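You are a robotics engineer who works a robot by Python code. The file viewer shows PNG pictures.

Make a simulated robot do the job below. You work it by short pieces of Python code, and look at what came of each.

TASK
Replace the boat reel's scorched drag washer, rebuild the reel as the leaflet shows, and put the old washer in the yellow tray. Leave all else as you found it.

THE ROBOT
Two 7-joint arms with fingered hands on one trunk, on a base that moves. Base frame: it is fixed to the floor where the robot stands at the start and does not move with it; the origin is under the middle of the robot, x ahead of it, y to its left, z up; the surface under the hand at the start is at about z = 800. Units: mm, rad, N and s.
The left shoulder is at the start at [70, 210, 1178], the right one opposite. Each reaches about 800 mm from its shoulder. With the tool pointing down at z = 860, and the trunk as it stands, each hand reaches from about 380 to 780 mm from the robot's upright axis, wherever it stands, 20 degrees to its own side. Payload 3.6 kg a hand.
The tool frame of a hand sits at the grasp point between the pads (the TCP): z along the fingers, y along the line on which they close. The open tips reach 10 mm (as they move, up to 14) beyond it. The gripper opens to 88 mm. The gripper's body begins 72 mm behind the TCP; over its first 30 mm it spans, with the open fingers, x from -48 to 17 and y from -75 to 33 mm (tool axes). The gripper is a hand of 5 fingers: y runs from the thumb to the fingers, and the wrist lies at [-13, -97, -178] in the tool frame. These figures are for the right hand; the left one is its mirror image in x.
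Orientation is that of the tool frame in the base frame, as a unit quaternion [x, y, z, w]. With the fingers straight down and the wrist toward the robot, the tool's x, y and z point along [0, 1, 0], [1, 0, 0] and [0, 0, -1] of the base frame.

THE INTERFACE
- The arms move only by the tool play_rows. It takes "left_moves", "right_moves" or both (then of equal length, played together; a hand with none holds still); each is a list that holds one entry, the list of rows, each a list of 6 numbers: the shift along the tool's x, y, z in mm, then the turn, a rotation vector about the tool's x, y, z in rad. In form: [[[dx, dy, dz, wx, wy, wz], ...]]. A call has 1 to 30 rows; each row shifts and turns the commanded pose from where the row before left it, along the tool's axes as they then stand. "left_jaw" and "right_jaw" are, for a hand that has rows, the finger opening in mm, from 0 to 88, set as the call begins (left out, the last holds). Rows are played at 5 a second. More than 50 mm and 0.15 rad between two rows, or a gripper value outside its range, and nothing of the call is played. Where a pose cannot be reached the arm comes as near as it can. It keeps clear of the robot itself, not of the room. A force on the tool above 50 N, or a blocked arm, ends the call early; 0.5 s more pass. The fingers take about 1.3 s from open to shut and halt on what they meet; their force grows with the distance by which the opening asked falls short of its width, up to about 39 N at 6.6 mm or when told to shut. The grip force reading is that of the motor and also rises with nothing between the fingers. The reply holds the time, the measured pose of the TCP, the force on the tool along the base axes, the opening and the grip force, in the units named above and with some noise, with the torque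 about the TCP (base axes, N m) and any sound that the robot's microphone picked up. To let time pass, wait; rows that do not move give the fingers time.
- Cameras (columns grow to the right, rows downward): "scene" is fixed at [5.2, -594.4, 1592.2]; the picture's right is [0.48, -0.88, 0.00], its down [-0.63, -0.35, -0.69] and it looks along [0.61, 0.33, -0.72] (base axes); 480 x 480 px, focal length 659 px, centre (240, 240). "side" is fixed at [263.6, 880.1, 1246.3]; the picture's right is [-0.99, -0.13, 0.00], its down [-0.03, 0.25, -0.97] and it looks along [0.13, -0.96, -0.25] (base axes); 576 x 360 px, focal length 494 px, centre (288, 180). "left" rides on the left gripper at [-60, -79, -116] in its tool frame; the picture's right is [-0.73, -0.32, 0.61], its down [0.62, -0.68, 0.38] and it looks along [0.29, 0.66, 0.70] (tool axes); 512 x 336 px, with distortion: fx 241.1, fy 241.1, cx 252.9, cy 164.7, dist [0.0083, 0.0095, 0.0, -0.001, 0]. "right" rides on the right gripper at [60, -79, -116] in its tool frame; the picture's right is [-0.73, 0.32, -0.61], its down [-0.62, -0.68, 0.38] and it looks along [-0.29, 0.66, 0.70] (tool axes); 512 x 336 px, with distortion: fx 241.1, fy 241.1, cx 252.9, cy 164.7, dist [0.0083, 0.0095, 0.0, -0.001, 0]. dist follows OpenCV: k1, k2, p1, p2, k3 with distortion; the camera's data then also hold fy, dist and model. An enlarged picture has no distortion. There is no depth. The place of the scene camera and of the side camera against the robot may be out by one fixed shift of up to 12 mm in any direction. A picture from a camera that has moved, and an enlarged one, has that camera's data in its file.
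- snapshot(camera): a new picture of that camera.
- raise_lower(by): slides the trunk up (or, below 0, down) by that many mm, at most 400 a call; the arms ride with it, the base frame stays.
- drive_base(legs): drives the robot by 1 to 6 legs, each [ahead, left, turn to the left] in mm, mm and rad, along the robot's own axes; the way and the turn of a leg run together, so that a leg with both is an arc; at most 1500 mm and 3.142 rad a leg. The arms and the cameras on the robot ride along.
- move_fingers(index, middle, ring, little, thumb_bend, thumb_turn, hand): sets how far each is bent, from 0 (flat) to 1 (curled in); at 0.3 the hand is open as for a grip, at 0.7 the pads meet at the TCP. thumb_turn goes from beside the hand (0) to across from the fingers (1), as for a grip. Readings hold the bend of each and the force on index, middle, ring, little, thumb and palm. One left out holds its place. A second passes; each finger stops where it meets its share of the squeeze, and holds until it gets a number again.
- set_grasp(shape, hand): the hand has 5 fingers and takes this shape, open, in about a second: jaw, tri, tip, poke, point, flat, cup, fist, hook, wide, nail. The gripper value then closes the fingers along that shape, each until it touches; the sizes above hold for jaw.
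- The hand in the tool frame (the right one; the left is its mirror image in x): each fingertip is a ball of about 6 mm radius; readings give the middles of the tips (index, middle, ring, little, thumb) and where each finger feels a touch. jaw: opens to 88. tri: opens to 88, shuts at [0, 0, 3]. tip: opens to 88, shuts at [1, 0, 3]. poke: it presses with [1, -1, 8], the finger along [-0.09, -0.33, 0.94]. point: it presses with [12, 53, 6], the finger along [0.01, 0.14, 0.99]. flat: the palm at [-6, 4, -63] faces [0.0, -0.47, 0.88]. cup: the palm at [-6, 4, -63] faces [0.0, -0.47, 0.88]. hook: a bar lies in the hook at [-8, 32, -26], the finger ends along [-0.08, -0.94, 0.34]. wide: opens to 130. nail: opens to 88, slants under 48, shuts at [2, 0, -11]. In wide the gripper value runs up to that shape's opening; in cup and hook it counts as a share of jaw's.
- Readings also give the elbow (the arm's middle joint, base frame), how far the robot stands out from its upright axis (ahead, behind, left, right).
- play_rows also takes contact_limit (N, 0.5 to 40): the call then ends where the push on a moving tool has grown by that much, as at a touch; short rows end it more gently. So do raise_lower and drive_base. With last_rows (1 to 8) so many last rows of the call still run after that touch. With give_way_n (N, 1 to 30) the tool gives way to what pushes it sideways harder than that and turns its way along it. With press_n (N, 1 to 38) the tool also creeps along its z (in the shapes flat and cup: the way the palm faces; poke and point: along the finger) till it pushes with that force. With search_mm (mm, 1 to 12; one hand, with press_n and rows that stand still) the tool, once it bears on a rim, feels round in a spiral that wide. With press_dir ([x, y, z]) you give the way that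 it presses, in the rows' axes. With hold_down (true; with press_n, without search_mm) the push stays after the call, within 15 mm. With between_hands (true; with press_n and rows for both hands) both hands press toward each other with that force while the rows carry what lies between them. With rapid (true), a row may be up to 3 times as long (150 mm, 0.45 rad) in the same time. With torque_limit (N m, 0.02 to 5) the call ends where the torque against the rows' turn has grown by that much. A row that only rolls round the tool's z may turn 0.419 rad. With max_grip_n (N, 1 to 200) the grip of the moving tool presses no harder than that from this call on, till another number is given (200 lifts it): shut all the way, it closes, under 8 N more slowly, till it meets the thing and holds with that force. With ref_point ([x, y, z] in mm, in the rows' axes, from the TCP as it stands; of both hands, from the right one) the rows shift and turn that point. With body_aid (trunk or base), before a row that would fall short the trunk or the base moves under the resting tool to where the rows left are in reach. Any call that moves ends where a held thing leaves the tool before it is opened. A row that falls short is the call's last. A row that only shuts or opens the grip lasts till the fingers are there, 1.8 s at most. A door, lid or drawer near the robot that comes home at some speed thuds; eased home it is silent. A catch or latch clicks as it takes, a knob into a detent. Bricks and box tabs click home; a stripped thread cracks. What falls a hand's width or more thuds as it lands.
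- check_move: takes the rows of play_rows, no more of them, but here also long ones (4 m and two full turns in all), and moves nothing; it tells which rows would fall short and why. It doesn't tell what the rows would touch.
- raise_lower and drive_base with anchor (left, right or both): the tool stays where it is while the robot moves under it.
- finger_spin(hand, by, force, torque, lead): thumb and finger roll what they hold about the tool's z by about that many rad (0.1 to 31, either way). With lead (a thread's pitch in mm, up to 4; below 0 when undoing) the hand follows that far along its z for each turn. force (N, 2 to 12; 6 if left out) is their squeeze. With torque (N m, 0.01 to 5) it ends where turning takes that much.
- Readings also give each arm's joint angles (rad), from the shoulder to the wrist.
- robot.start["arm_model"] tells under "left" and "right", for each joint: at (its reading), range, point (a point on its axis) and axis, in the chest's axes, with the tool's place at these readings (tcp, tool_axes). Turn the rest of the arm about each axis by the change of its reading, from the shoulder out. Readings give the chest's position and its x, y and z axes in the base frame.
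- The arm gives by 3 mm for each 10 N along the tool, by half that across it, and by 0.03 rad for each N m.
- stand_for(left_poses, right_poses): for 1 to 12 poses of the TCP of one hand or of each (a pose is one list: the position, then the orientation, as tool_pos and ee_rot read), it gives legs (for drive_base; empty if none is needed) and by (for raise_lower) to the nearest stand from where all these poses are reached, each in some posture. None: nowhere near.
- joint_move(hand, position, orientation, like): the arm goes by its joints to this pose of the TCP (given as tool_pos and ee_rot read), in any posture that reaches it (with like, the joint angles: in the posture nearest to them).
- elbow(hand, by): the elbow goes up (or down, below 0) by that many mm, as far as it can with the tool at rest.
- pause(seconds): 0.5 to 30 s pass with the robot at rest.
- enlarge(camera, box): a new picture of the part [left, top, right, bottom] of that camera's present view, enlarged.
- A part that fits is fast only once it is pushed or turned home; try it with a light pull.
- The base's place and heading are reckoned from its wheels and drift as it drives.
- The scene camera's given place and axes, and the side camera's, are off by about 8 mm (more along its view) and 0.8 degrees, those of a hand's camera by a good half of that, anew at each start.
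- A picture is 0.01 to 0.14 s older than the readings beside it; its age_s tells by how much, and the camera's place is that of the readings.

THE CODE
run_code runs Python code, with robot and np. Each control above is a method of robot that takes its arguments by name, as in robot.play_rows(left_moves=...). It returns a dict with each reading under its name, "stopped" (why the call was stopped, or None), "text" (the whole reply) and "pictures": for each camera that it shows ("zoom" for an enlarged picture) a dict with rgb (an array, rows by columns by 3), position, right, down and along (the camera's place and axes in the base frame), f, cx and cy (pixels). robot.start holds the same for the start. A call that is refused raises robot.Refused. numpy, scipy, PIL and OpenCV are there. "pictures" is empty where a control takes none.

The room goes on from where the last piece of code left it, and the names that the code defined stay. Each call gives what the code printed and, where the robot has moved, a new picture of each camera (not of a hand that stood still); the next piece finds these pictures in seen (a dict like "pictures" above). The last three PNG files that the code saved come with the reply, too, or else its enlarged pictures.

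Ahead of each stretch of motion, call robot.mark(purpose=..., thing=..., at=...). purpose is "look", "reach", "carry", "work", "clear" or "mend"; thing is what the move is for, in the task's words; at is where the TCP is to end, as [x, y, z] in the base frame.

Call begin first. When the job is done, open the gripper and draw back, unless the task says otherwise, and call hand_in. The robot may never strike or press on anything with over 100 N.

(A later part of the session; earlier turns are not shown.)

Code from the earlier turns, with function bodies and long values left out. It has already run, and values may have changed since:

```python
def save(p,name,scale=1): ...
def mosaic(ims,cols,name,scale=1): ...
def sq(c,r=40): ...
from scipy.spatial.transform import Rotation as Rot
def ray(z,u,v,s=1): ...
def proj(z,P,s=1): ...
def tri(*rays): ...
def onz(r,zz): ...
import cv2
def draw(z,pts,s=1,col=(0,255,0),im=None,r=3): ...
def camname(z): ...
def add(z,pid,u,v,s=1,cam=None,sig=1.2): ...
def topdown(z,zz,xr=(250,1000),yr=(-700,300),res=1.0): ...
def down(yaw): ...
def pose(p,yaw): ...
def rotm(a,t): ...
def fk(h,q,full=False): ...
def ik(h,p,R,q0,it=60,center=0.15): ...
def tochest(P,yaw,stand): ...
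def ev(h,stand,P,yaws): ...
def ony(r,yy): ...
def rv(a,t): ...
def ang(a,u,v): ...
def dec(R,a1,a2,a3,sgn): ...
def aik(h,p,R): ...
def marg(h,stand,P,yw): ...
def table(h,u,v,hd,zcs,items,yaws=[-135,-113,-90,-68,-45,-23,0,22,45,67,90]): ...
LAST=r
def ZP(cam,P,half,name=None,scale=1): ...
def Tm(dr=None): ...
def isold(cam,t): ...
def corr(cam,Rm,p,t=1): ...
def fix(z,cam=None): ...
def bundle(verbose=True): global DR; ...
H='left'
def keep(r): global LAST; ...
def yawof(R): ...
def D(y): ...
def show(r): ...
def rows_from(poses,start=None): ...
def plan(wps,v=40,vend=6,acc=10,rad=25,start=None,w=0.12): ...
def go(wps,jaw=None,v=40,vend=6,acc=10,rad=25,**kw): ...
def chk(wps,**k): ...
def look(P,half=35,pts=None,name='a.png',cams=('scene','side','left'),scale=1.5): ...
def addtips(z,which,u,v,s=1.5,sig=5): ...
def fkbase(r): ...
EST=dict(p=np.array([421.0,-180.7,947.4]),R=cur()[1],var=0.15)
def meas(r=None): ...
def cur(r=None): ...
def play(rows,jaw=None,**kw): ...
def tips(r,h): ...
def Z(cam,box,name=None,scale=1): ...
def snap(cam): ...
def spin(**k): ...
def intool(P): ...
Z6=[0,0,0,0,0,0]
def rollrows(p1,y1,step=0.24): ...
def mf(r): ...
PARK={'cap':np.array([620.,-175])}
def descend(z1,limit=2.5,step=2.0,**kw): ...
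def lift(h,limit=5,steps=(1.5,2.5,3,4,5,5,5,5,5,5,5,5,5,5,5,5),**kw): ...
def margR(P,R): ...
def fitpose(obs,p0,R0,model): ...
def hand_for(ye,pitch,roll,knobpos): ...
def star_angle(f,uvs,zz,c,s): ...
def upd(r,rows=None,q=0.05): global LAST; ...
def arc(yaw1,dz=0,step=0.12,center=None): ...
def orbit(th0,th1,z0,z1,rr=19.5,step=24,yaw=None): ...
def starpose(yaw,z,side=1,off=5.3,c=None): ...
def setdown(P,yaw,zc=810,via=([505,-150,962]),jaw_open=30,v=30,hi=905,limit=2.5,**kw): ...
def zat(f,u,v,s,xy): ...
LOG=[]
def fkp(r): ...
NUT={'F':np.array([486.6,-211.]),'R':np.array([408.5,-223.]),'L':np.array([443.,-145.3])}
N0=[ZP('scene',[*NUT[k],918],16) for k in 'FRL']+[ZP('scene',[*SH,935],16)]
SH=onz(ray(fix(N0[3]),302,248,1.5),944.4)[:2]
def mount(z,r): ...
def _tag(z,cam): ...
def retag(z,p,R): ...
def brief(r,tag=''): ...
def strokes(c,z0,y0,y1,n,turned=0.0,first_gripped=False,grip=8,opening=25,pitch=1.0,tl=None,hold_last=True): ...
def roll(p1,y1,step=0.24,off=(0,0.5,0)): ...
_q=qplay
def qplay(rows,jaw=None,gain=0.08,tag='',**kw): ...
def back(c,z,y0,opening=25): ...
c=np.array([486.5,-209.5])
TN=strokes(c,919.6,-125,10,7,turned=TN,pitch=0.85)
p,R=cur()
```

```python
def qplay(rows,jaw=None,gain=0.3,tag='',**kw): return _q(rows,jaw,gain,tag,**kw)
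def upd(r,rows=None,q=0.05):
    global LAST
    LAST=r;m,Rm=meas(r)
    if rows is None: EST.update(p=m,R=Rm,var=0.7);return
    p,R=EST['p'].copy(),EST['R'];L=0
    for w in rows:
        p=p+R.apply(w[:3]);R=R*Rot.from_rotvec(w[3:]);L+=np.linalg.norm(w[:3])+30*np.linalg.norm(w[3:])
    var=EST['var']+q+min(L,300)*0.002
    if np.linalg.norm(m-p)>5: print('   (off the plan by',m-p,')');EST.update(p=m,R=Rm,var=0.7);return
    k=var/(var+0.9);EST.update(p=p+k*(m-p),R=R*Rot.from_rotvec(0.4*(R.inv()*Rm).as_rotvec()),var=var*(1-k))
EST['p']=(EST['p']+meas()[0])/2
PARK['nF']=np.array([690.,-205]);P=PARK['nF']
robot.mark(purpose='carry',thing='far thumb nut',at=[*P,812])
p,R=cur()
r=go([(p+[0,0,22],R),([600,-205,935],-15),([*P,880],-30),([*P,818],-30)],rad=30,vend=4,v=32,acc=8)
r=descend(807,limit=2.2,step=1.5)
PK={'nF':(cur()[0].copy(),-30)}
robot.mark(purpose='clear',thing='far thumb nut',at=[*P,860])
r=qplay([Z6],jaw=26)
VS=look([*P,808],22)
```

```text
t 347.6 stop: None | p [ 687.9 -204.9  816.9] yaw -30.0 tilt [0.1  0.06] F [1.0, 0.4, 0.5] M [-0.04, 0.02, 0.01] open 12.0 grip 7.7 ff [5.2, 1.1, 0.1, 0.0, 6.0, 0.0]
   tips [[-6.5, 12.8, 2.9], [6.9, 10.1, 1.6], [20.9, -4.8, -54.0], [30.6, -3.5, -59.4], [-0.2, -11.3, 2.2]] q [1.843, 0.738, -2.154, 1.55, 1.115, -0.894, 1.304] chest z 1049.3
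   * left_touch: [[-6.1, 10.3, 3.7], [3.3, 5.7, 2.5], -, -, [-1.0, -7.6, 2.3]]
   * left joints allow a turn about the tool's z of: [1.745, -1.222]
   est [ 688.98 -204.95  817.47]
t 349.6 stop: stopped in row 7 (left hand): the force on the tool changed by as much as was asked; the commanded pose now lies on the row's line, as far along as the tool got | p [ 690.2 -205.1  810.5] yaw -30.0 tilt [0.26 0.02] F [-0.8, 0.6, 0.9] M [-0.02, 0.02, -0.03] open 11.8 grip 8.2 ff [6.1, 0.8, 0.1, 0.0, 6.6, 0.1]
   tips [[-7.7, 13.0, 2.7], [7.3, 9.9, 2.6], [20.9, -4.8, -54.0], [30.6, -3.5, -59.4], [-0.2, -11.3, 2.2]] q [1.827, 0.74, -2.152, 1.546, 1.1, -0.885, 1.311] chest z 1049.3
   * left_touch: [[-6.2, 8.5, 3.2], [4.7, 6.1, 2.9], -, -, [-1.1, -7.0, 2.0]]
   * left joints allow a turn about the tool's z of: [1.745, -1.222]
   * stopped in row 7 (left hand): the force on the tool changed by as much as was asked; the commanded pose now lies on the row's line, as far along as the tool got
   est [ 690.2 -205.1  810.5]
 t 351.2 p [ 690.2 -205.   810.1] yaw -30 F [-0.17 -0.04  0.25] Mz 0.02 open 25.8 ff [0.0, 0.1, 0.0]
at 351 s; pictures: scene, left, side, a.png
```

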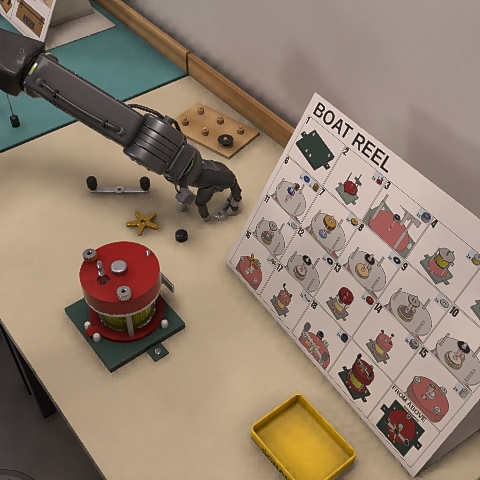

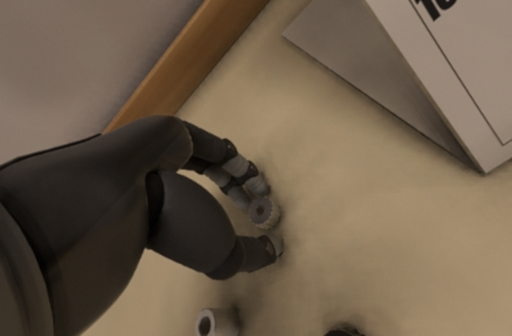

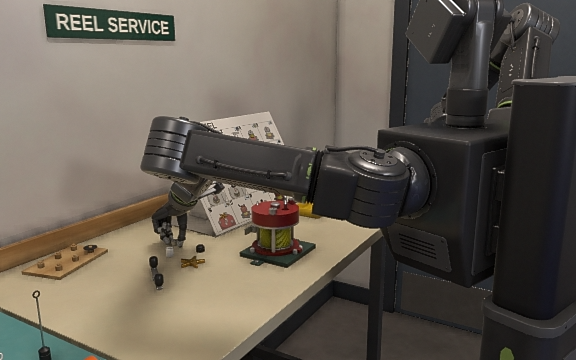

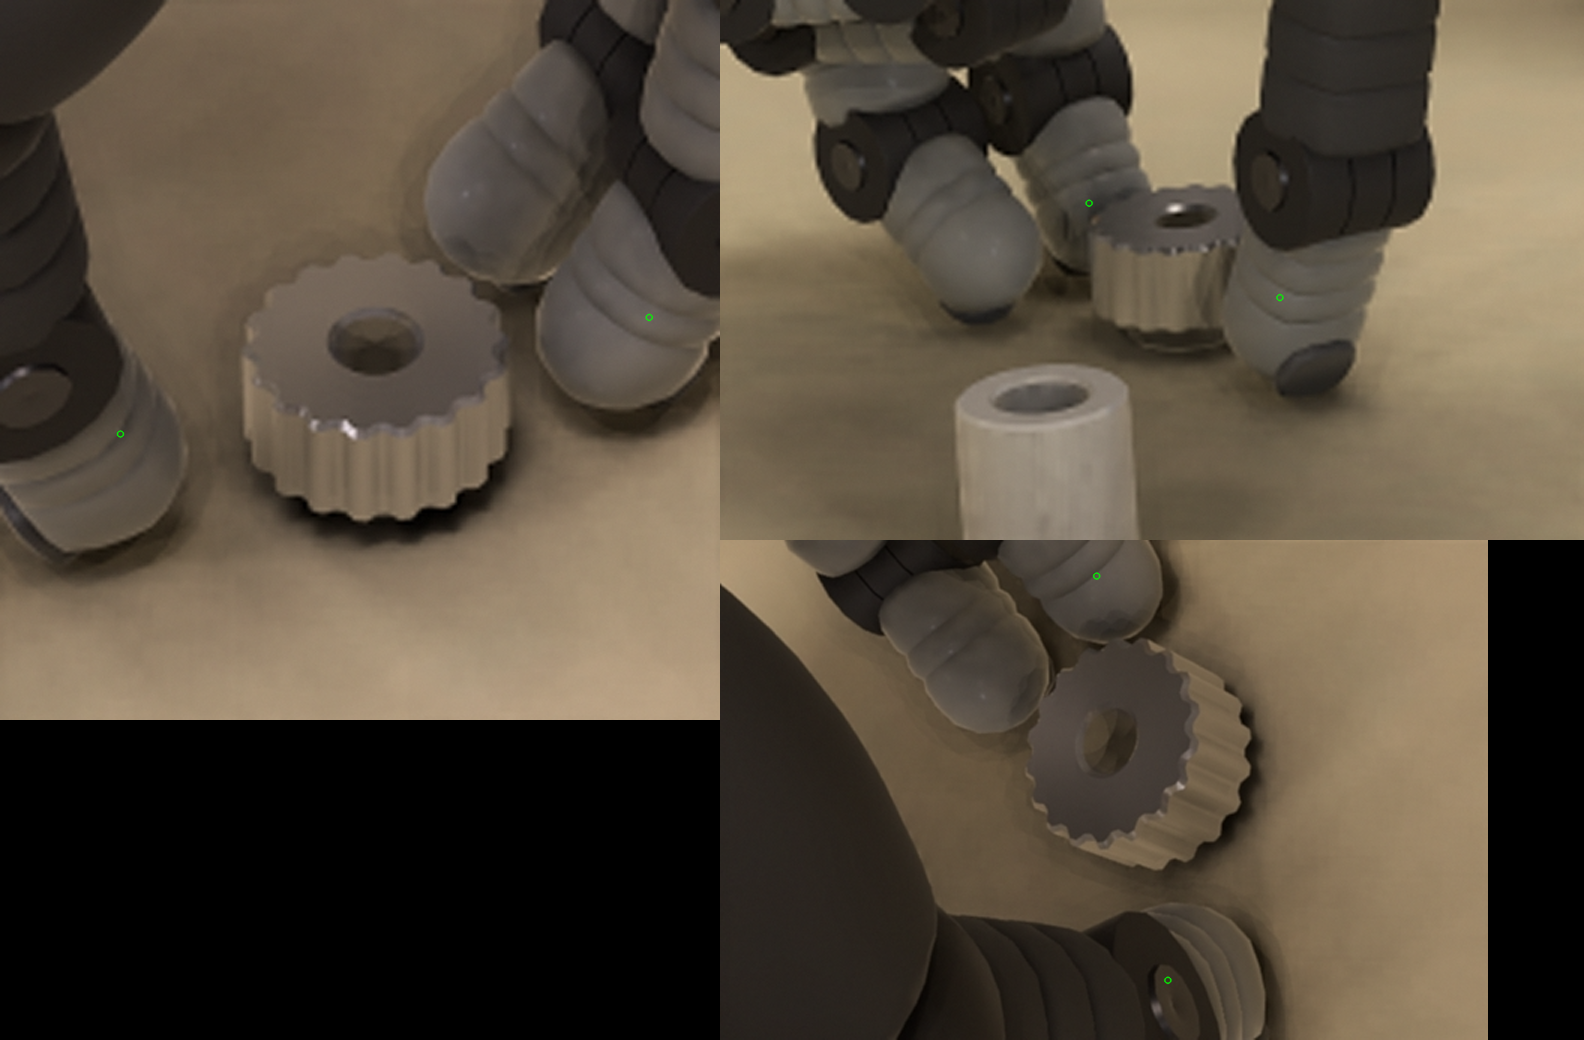

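```python
PK['nFc']=tri(ray(fix(VS[0]),375,342,1.5),ray(fix(VS[1]),1186-720,213,1.5),ray(fix(VS[2]),1106-720,742-540,1.5));print(PK['nFc'])
def track(zref,uv,znew,rad=45,s=1.5,search=60):
    k=znew['f']/zref['f'];u,v=uv[0]/s,uv[1]/s
    A=np.asarray(zref['rgb']).astype(np.float32);Bn=np.asarray(znew['rgb']).astype(np.float32)
    rr=int(rad/s*k);xs=np.arange(-rr,rr+1)/k;X,Y=np.meshgrid(u+xs,v+xs)
    T=cv2.remap(A,X.astype(np.float32),Y.astype(np.float32),cv2.INTER_LINEAR)
    u0,v0=(u-zref['cx'])*k+znew['cx'],(v-zref['cy'])*k+znew['cy']
    Mm=cv2.matchTemplate(Bn,T,cv2.TM_CCOEFF_NORMED);yy,xx=np.mgrid[:Mm.shape[0],:Mm.shape[1]]
    Mm[np.hypot(xx+rr-u0,yy+rr-v0)>search]=-1
    j,i=np.unravel_index(np.argmax(Mm),Mm.shape);return (i+rr,j+rr),float(Mm[j,i])
REF={'F':(N0[0],(346,320),919.8),'R':(N0[1],(348,325),919.8),'L':(N0[2],(344,324),919.9),'S':(N0[3],(302,248),944.8)}
def find(k,near,rad=80):
    zr,uv,zz=REF[k];z=ZP('scene',[*near,zz],16);(u,v),sc=track(zr,uv,z,rad)
    P=onz(ray(fix(z),u,v),zz)[:2];print('found',k,P,'score %.2f'%sc);return P
BIAS=np.array([0.7,-0.4])
NUT['R']=find('R',NUT['R']);NUT['L']=find('L',NUT['L']);SH=find('S',SH,50)
c=NUT['R']+BIAS
robot.mark(purpose='reach',thing='right thumb nut',at=[*c,919.6])
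p,R=cur();off=D(-120).apply([0,0.5,0])[:2]
wp=[(p+[0,0,70],R),([560,-225,972],-70),([*(c-off),968],-120),([*(c-off),932],-120)]
r=go(wp,rad=35,vend=4,jaw=25)
V=look([*c,922],25,[[*NUT['R'],919.8]])
```

```text
(array([ 687.93, -208.66,  812.45]), [0.65, 0.17, 0.71])
found R [ 408.74 -221.66] score 1.00
found L [ 441.33 -143.01] score 0.96
found S [ 418.93 -180.12] score 0.99
t 355.7 stop: None | p [ 409.9 -220.5  934.2] yaw -119.9 tilt [ 0. -0.] F [-0.4, -0.4, 0.6] M [-0.03, -0.02, -0.01] open 25.9 grip 0.0 ff [0.0, 0.0, 0.1, 0.0, 0.0, 0.0]
   tips [[-8.0, 19.3, 2.7], [7.4, 18.4, 2.6], [20.7, -5.9, -47.1], [29.7, -7.1, -52.3], [0.4, -18.9, 1.2]] q [1.906, 0.787, -1.761, 2.009, 1.911, -0.878, -0.183] chest z 1049.5
   * left joints allow a turn about the tool's z of: [1.222, -2.967]
   est [ 409.79 -221.08  933.07]
at 356 s; pictures: scene, left, side, a.png
```

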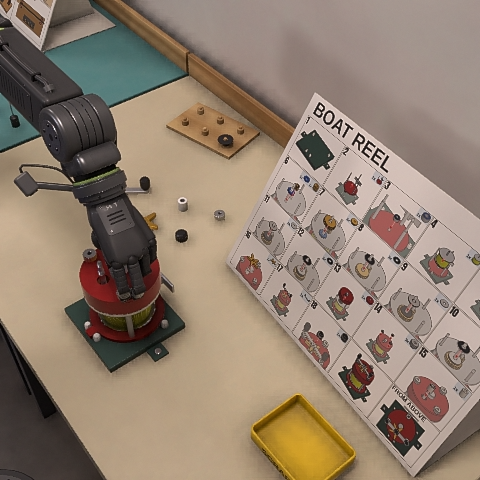

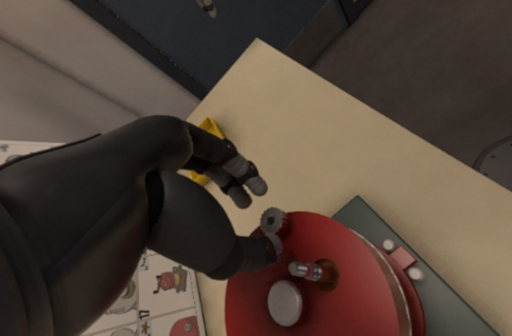

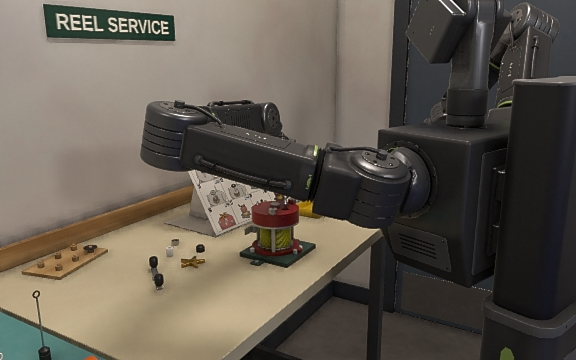

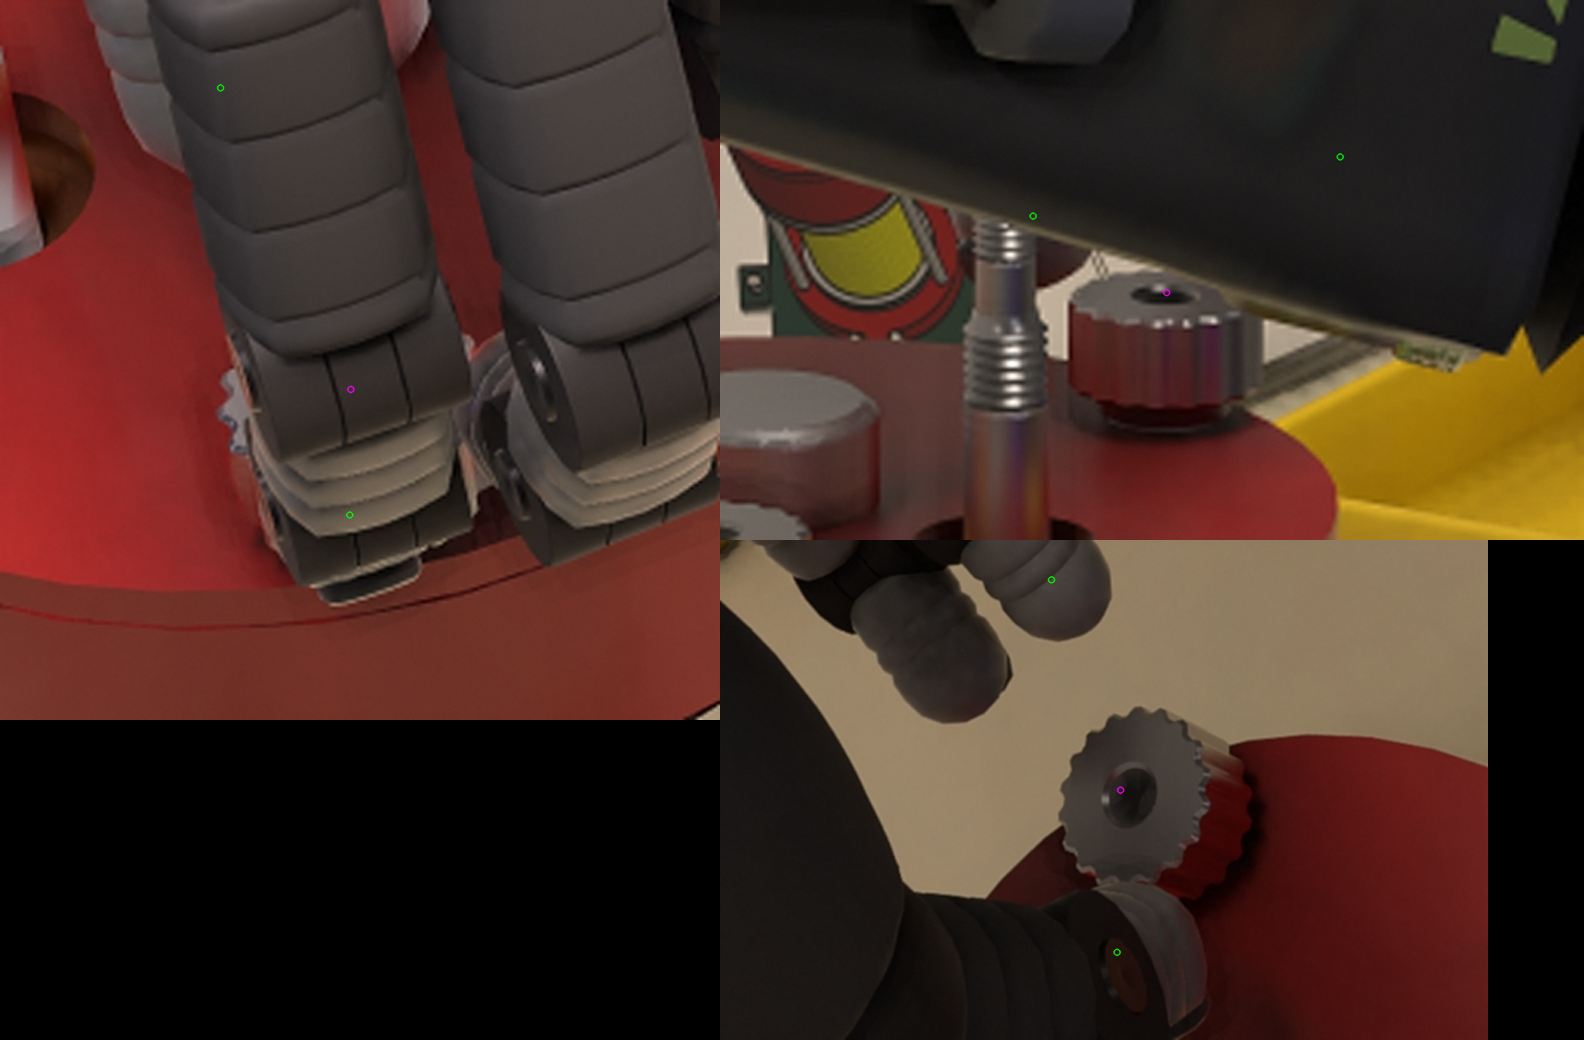

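```python
c=NUT['R']+[0.2,-0.2]
r=go([([*(c-off),918.9],-120)],v=7,acc=4,vend=3,contact_limit=5)
robot.mark(purpose='work',thing='right thumb nut',at=[*c,922])
r=qplay([Z6,Z6,Z6],jaw=0,max_grip_n=13,tag='grip');print(r[H+'_touch'])
r=qplay(roll([*c,919.1],-100,step=0.1),torque_limit=0.35,tag='crack')
TN=strokes(c,919.1,-120,12,4,turned=20,first_gripped=True,pitch=0.75);print(TN)
V=look([*c,921],22,[[*NUT['R'],919.8+0.75*TN/360]])
```

```text
t 356.8 stop: None | p [ 409.  -222.4  918.6] yaw -119.7 tilt [ 0. -0.] F [0.0, 0.0, 0.1] M [-0.04, 0.03, -0.06] open 25.9 grip 0.1 ff [0.0, 0.1, 0.0, 0.0, 0.1, 0.0]
   tips [[-8.0, 19.3, 2.7], [7.4, 18.4, 2.6], [20.7, -5.9, -47.1], [29.7, -7.1, -52.3], [0.4, -18.9, 1.2]] q [1.878, 0.785, -1.777, 2.018, 1.874, -0.852, -0.175] chest z 1049.5
   * left joints allow a turn about the tool's z of: [1.222, -2.967]
   est [ 409.12 -221.78  918.79]
grip t 358.9 p [ 408.8 -222.2  918.4] yaw -120 F [0.37 1.04 0.02] Mz 0.0 open 9.9 ff [7.1, 4.7, 12.8]  
[[-4.9, 7.2, 3.7], [5.6, 6.7, 1.9], None, None, [0.8, -8.8, 1.2]]
crack t 360.4 p [ 410.  -221.5  919.2] yaw -100 F [-1.6  0.1 -0.2] Mz -0.02 open 9.2 ff [8.3, 6.1, 12.2]  
turn t 362.8 p [ 407.5 -222.2  920.2] yaw 12 F [ 0.06  1.78 -0.02] Mz -0.02 open 9.8 ff [6.0, 4.0, 7.1]  
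back t 366.1 p [ 409.2 -221.6  921.3] yaw -120 F [-0.3  0.2 -0.4] Mz 0.01 open 23.8 ff [0.1, 0.0, 0.1]  
turn t 369.5 p [ 407.6 -221.3  920.2] yaw 12 F [ 0.85  1.24 -0.07] Mz 0.02 open 8.5 ff [6.5, 3.8, 5.8]  
back t 372.8 p [ 409.3 -219.7  918.9] yaw -120 F [0.3 0.3 0.3] Mz -0.02 open 25.6 ff [0.1, 0.0, 0.1]  
turn t 376.1 p [ 408.6 -222.   919.1] yaw 12 F [-2.03  1.84 -0.3 ] Mz 0.0 open 12.5 ff [2.5, 3.4, 7.6]  
back t 379.8 p [ 409.4 -221.5  920.1] yaw -120 F [ 0.2 -0.5  0.3] Mz -0.01 open 26.1 ff [0.0, 0.0, 0.1]  
turn t 383.2 p [ 409.5 -223.2  918.8] yaw 12 F [-2.42  1.4   0.1 ] Mz 0.02 open 11.4 ff [3.2, 3.4, 7.4]  
528.041543879717
at 383 s; pictures: scene, left, side, a.png
```

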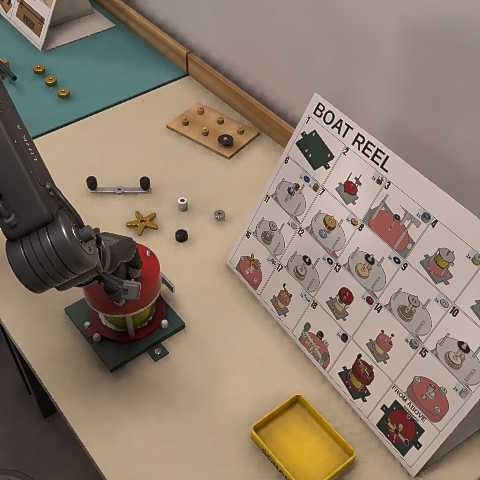

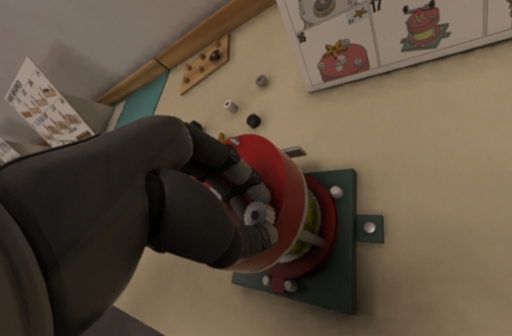

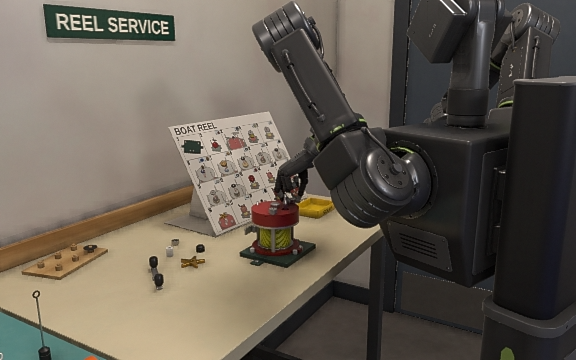

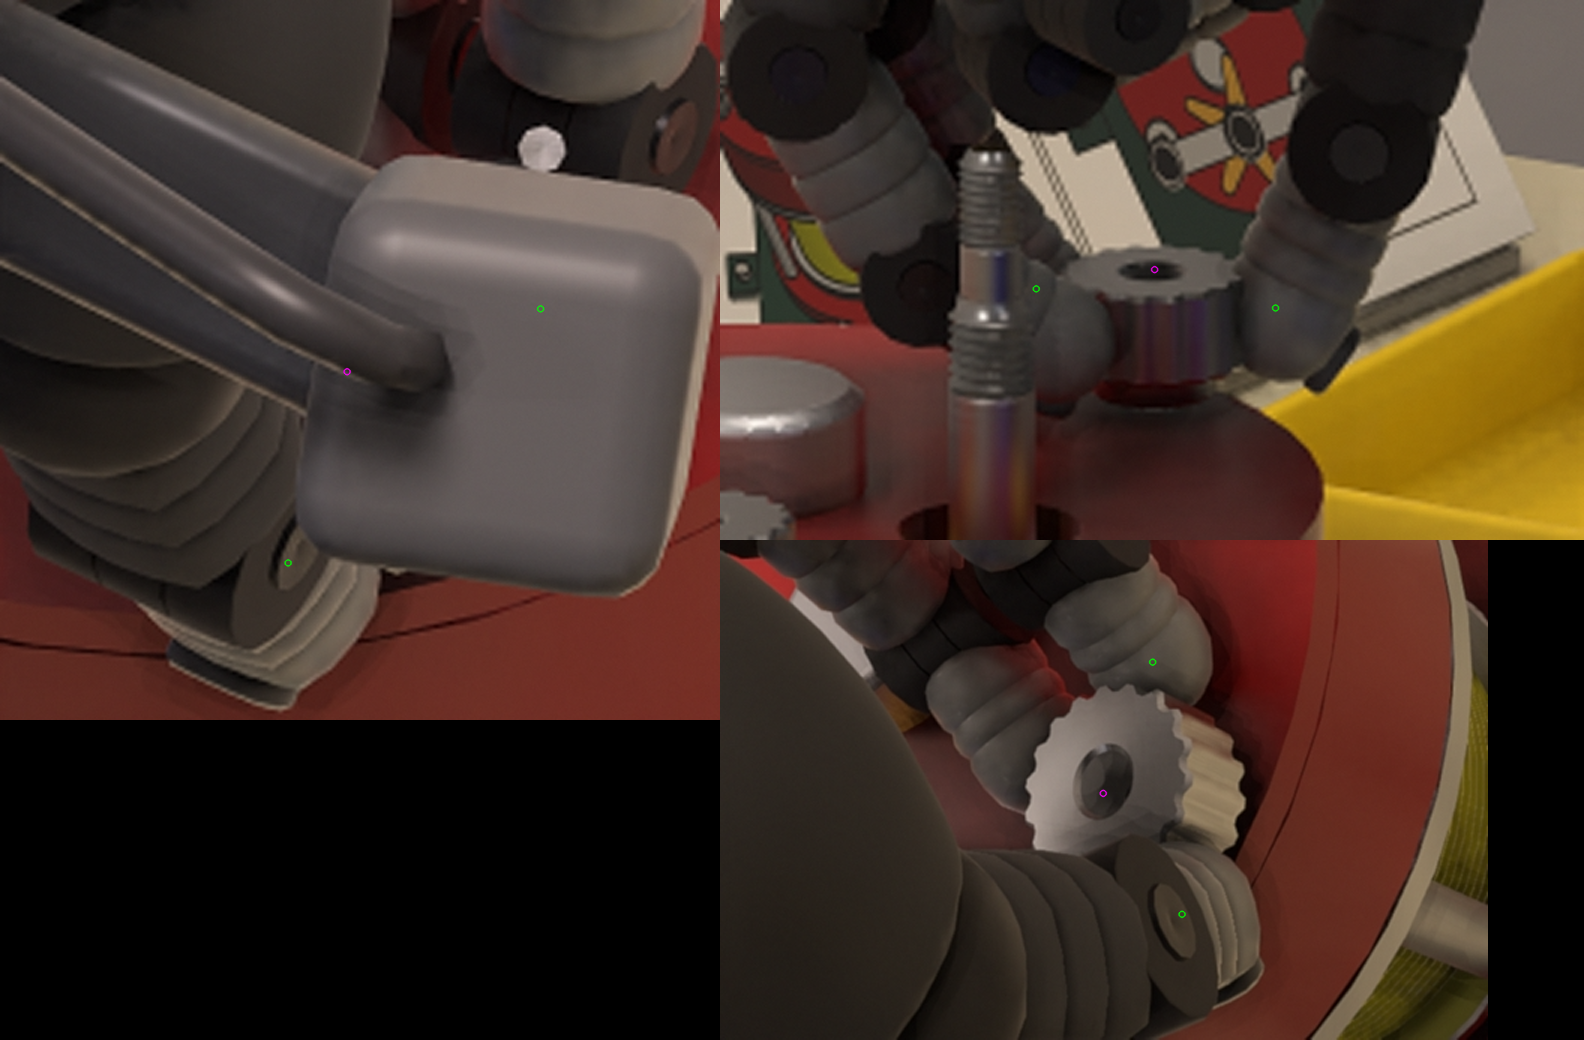

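```python
print(NUT,PARK,PK,TN,c)
print(cur())
```

```text
{'F': array([ 485.76, -208.95]), 'R': array([ 408.74, -221.66]), 'L': array([ 441.33, -143.01])} {'cap': array([ 620., -175.]), 'handle': [array([643.71,  18.66, 829.6 ]), array([686.2 , -62.83, 829.6 ]), array([664.99, -21.73, 805.7 ])], 'star': array([ 612., -108.]), 'starc': array([ 616.61, -102.76,  807.4 ]), 'sleeve': array([ 680., -145.]), 'sleevec': (array([ 678.31, -143.45,  822.14]), [0.26, 0.26]), 'nF': array([ 690., -205.])} {'nF': (array([ 690.2, -205.1,  810.5]), -30), 'nFc': (array([ 687.93, -208.66,  812.45]), [0.65, 0.17, 0.71])} 528.041543879717 [ 408.94 -221.86]
(array([ 408.76, -222.33,  919.78]), Rotation.from_matrix(array([[-0.21,  0.98,  0.  ],
                            [ 0.98,  0.21, -0.  ],
                            [-0.  ,  0.  , -1.  ]])))
at 383 s; pictures: none, as the robot has not moved
```

```python
zs=look([425,-200,920],60)
print(LAST['text'])
```

```text
time_s: 383.2
left_tool_pos: [409.5, -223.2, 918.8]
left_ee_rot: [0.631, 0.776, 0.0, 0.003]
left_contact_force: [-1.3, 0.3, -0.4]
left_mean force: [-2.42, 1.4, 0.1]
left_moment: [0.0, 0.04, 0.02]
left_opening: 11.4
left_grip_force: 8.2
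left_shape: tri
left_bend: [0.66, 0.66, 1.0, 1.0, 0.66, 1.0]
left_finger forces: [3.2, 3.4, 0.1, 0.0, 7.4, 0.1]
left_fingertips: [[-7.2, 10.8, 2.8], [7.8, 10.8, 2.7], [21.1, -4.4, -54.2], [31.1, -6.3, -58.8], [0.2, -11.6, 3.2]]
left_touch: [[-4.9, 8.3, 2.9], [6.4, 7.3, 3.4], -, -, [-0.6, -8.2, 3.1]]
left_joint angles: [2.433, 0.023, -2.267, 1.941, 1.885, -1.326, 2.478]
left_elbow: [395.0, -7.7, 1270.3]
right_tool_pos: [110.6, -535.4, 898.5]
right_ee_rot: [0.919, 0.395, 0.002, -0.001]
right_contact_force: [0.1, 0.1, 0.9]
right_mean force: [-0.42, -0.2, 0.4]
right_moment: [-0.01, -0.02, 0.01]
right_opening: 87.4
right_grip_force: 0.1
right_shape: jaw
right_bend: [0.3, 0.3, 0.3, 0.3, 0.3, 0.97]
right_finger forces: [0.0, 0.0, 0.0, 0.0, 0.0, 0.0]
right_fingertips: [[4.9, 48.9, 1.8], [-9.4, 49.5, 2.8], [-23.8, 50.1, 0.0], [-35.9, 48.2, -15.6], [-0.5, -50.4, 1.2]]
right_joint angles: [-0.182, 2.566, -0.405, 2.173, 1.592, -0.047, 0.862]
right_elbow: [-107.6, -331.9, 1288.2]
left joints allow a turn about the tool's z of: [1.745, -0.698]
trunk travel left (down, up): [-585.0, 355.0]
robot x, y, heading: [53.8, 44.1, -0.758]
stands out: [505.0, 267.0, 276.0, 464.0]
chest position: [55.4, 44.1, 1049.6]
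chest axes: [[0.726, -0.6877, -0.0018], [0.6877, 0.726, 0.0016], [0.0002, -0.0024, 1.0]]
at 383 s; pictures: a.png
```

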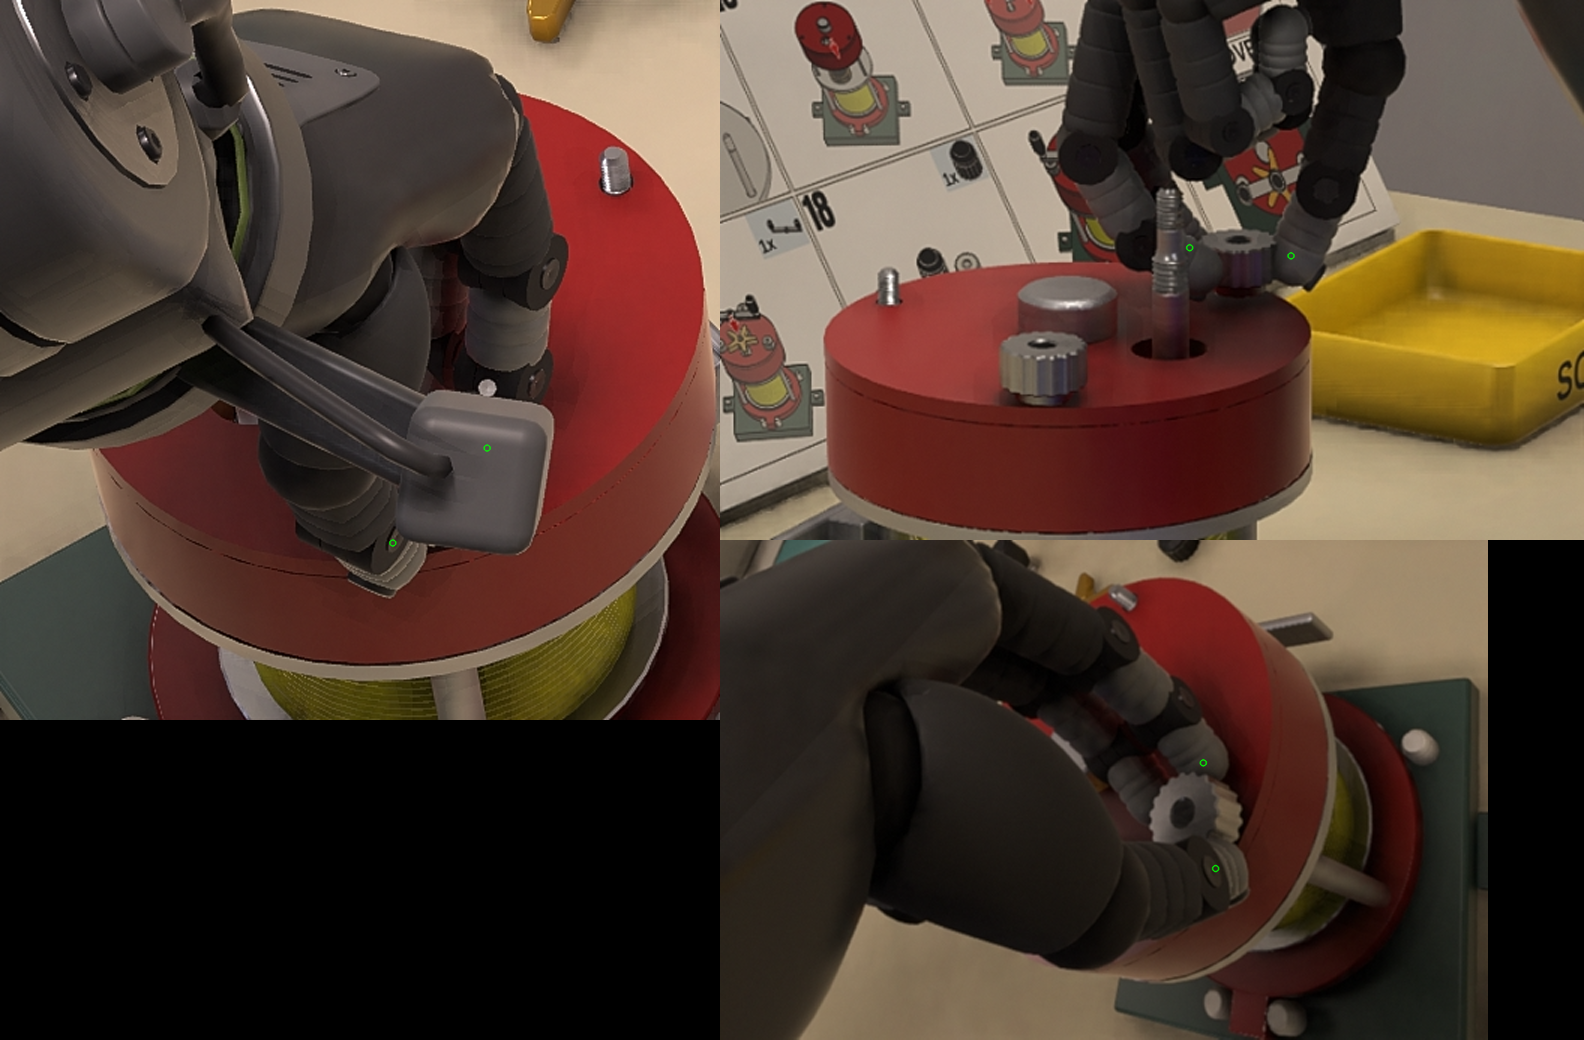

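```python
robot.mark(purpose='work',thing='right thumb nut',at=[408.7,-221.7,921.5])
c=NUT['R']+[0.0,0.0]
back(c,919.1+0.75*TN/360,-120)
TN=strokes(c,919.1,-120,12,5,turned=TN,pitch=0.75);print(TN,TN/360)
zs=look([409,-222,918],25,cams=('side','left'))
```

```text
back t 386.5 p [ 408.9 -220.9  921. ] yaw -120 F [-0.2 -0.2 -0.1] Mz -0.01 open 23.8 ff [0.0, 0.0, 0.0]  
turn t 390.0 p [ 407.7 -222.3  919. ] yaw 12 F [ 0.19 -1.6   1.72] Mz -0.04 open 10.0 ff [6.2, 4.6, 8.4]  
back t 393.3 p [ 409.8 -220.9  919.7] yaw -120 F [ 0.5 -0.1 -0.6] Mz -0.01 open 23.7 ff [0.0, 0.0, 0.1]  
turn t 396.8 p [ 409.7 -221.8  921.6] yaw 12 F [ 1.09 -2.58 -1.11] Mz -0.01 open 8.6 ff [6.1, 3.9, 6.6]  
back t 400.1 p [ 407.9 -220.   922.8] yaw -120 F [ 0.6  0.3 -0.6] Mz 0.02 open 23.8 ff [0.0, 0.0, 0.0]  
turn t 403.6 p [ 409.4 -221.7  921.1] yaw 12 F [-0.9   1.87  0.86] Mz -0.03 open 10.8 ff [4.4, 4.9, 7.7]  
back t 406.9 p [ 409.3 -220.2  919.4] yaw -120 F [ 0.5 -0.3 -0.2] Mz 0.0 open 25.2 ff [0.0, 0.0, 0.1]  
turn t 410.9 p [ 408.6 -221.8  921.4] yaw 12 F [0.38 1.49 0.21] Mz -0.02 open 8.8 ff [4.6, 4.4, 5.4]  
back t 414.2 p [ 410.  -219.7  921.6] yaw -120 F [-0.1  0.4  0.1] Mz 0.01 open 25.1 ff [0.0, 0.0, 0.0]  
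turn t 417.5 p [ 407.  -222.2  921. ] yaw 12 F [-0.29 -1.14 -0.09] Mz -0.03 open 10.0 ff [4.2, 3.3, 8.2]  
1188.4339178170642 3.301205327269623
at 418 s; pictures: scene, side, a.png
```

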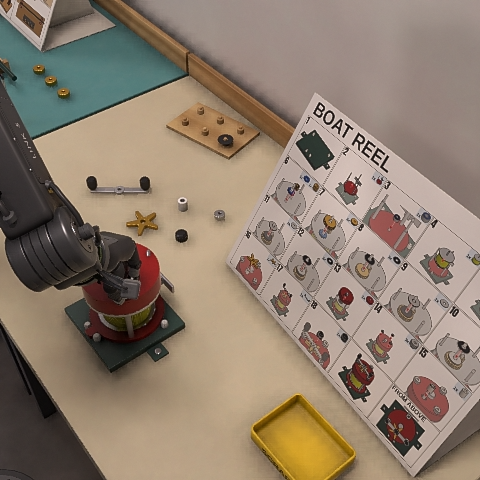

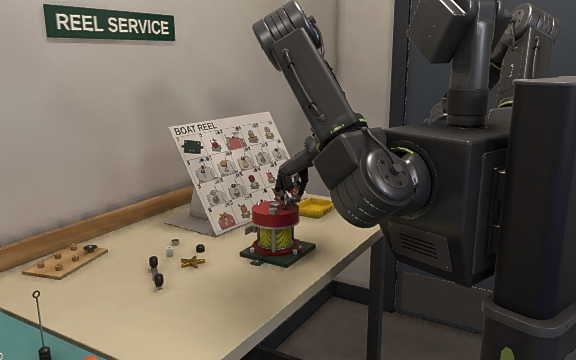

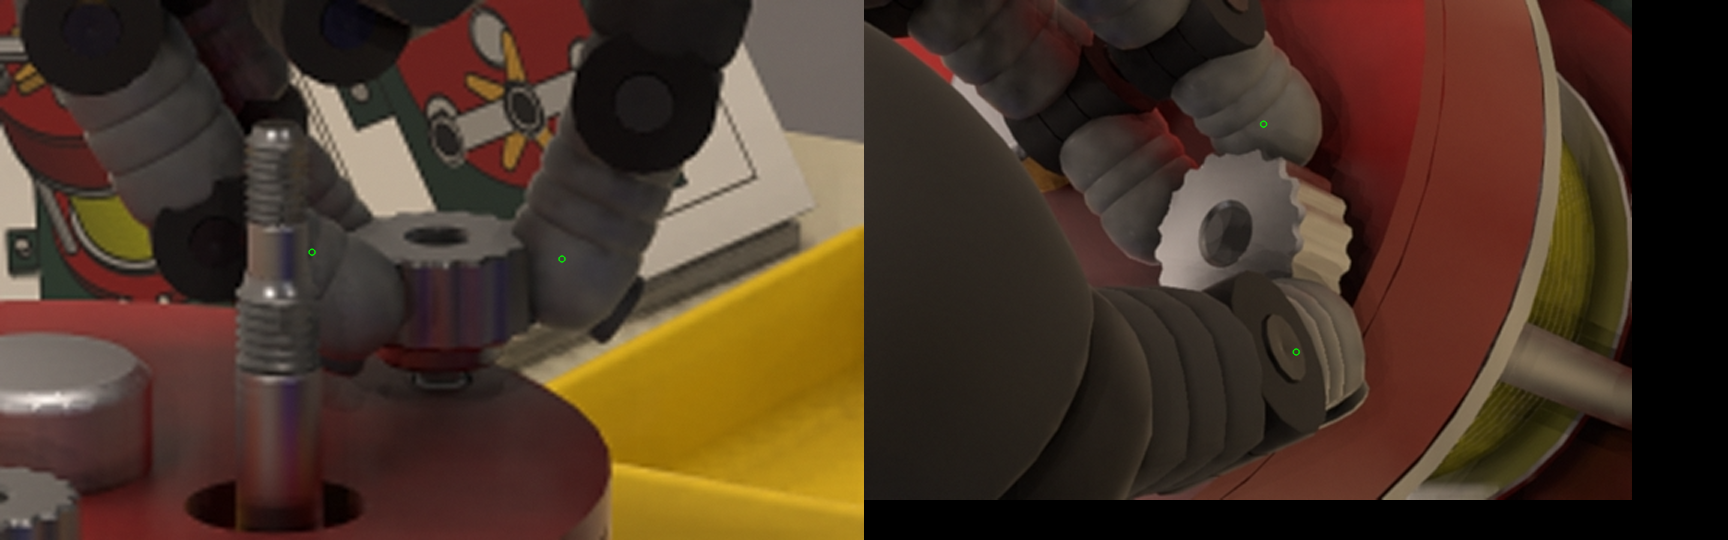

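```python
back(c,919.1+0.75*TN/360,-120)
TN=strokes(c,919.1,-120,8,1,turned=TN,pitch=0.75);print(TN,TN/360)
robot.mark(purpose='carry',thing='right thumb nut',at=[408.7,-221.7,927])
r=lift(5,limit=3.5)
zs=look([409,-222,920],25,cams=('side','left'))
```

```text
back t 420.8 p [ 408.2 -220.6  921.1] yaw -120 F [-0.5  0.   0.4] Mz 0.0 open 23.2 ff [0.0, 0.0, 0.0]  
turn t 425.6 p [ 407.9 -222.4  921. ] yaw 8 F [-0.54 -1.15 -0.01] Mz 0.05 open 10.5 ff [4.2, 3.2, 7.3]  
1316.4802860147659 3.6568896833743496
t 427.0 stop: None | p [ 409.3 -221.6  926.5] yaw 8.0 tilt [-0.17  0.15] F [-0.7, -0.3, -0.1] M [-0.02, -0.02, 0.03] open 10.7 grip 6.5 ff [3.9, 4.6, 0.0, 0.1, 6.5, 0.0]
   tips [[-7.2, 11.6, 3.1], [6.9, 12.3, 3.0], [21.1, -4.3, -55.2], [30.3, -4.1, -58.7], [1.0, -11.4, 2.9]] q [2.449, 0.058, -2.25, 1.965, 1.861, -1.323, 2.424] chest z 1049.9
   * left_touch: [[-5.1, 9.0, 3.3], [5.6, 9.0, 2.9], -, -, [1.0, -6.8, 3.4]]
   * left joints allow a turn about the tool's z of: [3.491, -0.698]
   est [ 408.4  -221.86  926.57]
at 427 s; pictures: scene, left, side, a.png
```

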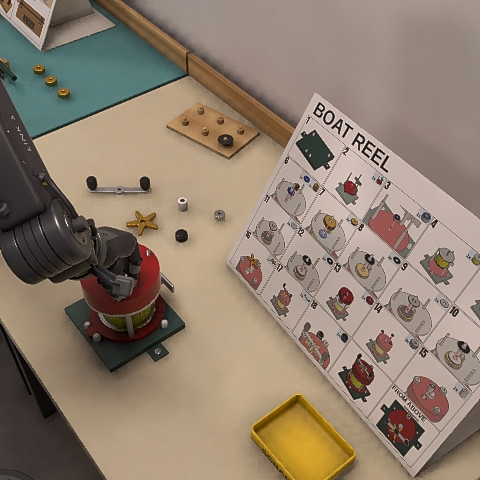

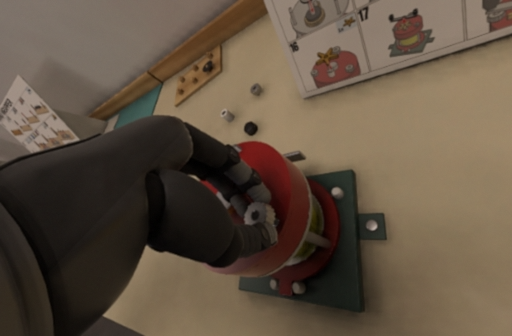

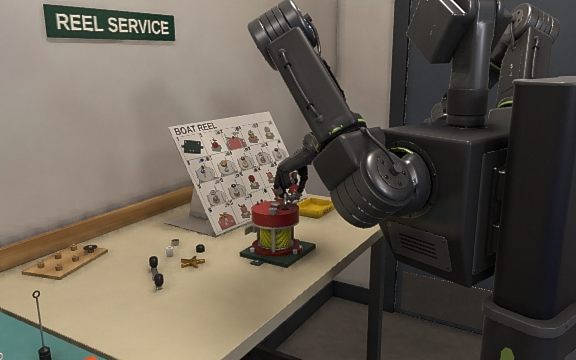

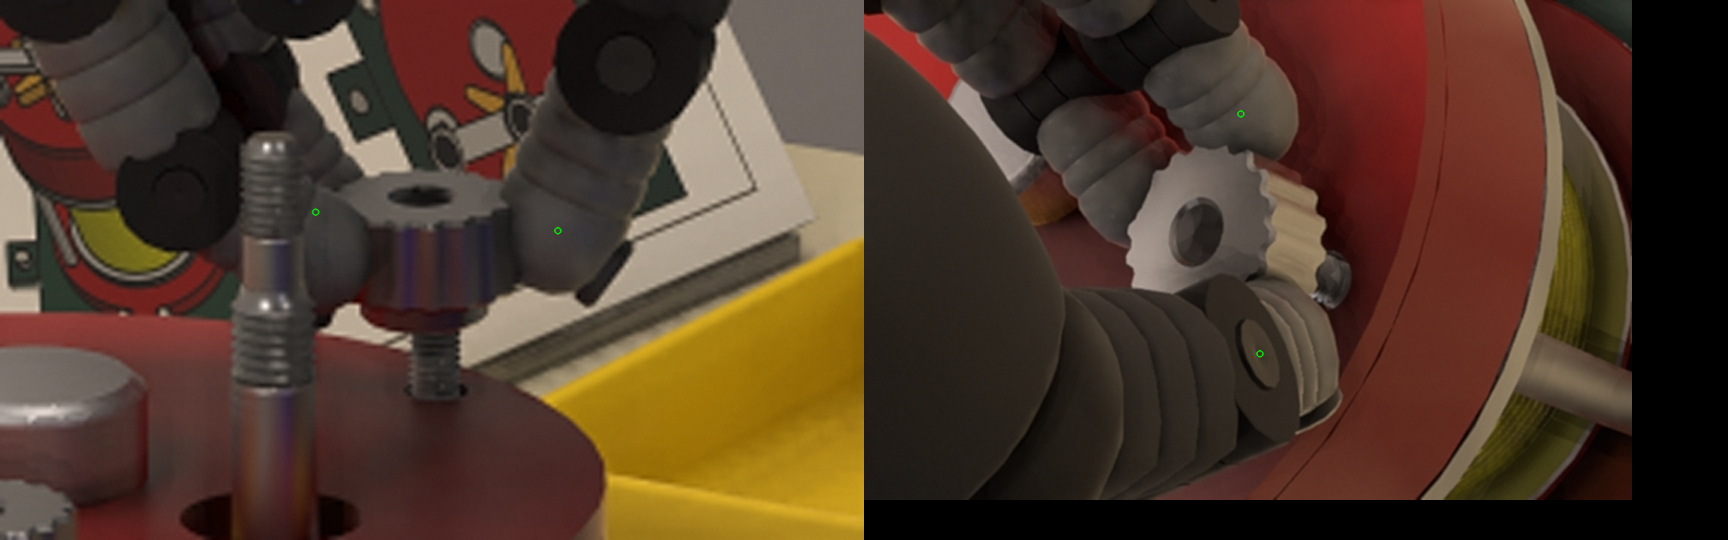

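```python
PARK['nR']=np.array([738.,-163.]);P=PARK['nR']
robot.mark(purpose='carry',thing='right thumb nut',at=[*P,810])
p,R=cur()
wps=[([p[0],p[1],958],8),([520,-205,965],-20),([*P,885],-30),([*P,816],-30)]
chk(wps,rad=50,vend=4,v=34,acc=8)
r=go(wps,rad=50,vend=4,v=34,acc=8)
if not r['stopped']: r=descend(806,limit=2.2,step=1.5)
zs=look([*P,810],30,cams=('scene','left'))
```

```text
18 every row is in reach
left fingertips at the last pose, as now bent (base frame): [[744.0, -174.0, 814.0], [752.0, -163.0, 814.0], [745.0, -142.0, 872.0], [749.0, -133.0, 876.0], [728.0, -156.0, 814.0]]
t 432.0 stop: None | p [ 736.3 -162.7  815.7] yaw -29.6 tilt [ 0.06 -0.1 ] F [-0.7, -0.3, 0.2] M [0.01, 0.0, -0.01] open 9.8 grip 7.4 ff [3.7, 4.2, 0.0, 0.0, 6.6, 0.1]
   tips [[-7.7, 10.5, 2.3], [6.9, 12.3, 3.0], [21.1, -4.3, -55.2], [30.3, -4.1, -58.7], [-0.2, -11.6, 2.6]] q [1.819, 0.848, -2.131, 1.471, 1.168, -0.827, 1.114] chest z 1049.0
   * left_touch: [[-5.3, 7.6, 3.1], [4.7, 8.8, 2.9], -, -, [1.0, -7.2, 2.3]]
   * left joints allow a turn about the tool's z of: [1.571, -1.396]
   est [ 737.17 -162.85  815.85]
t 433.9 stop: stopped in row 7 (left hand): the force on the tool changed by as much as was asked; the commanded pose now lies on the row's line, as far along as the tool got | p [ 736.8 -164.1  810.5] yaw -29.6 tilt [ 0.06 -0.1 ] F [0.6, 0.5, 0.2] M [0.01, 0.03, 0.01] open 10.6 grip 8.0 ff [4.1, 4.9, 0.1, 0.0, 7.5, 0.0]
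   tips [[-7.7, 10.5, 2.3], [7.5, 11.9, 2.8], [21.1, -4.3, -55.2], [30.3, -4.1, -58.7], [-1.3, -11.5, 3.2]] q [1.806, 0.845, -2.128, 1.466, 1.157, -0.82, 1.121] chest z 1049.0
   * left_touch: [[-4.5, 8.7, 3.3], [6.0, 9.3, 3.1], -, -, [-0.5, -6.8, 2.8]]
   * left joints allow a turn about the tool's z of: [1.571, -1.396]
   * stopped in row 7 (left hand): the force on the tool changed by as much as was asked; the commanded pose now lies on the row's line, as far along as the tool got
   est [ 736.8 -164.1  810.5]
at 434 s; pictures: scene, left, side, a.png
```

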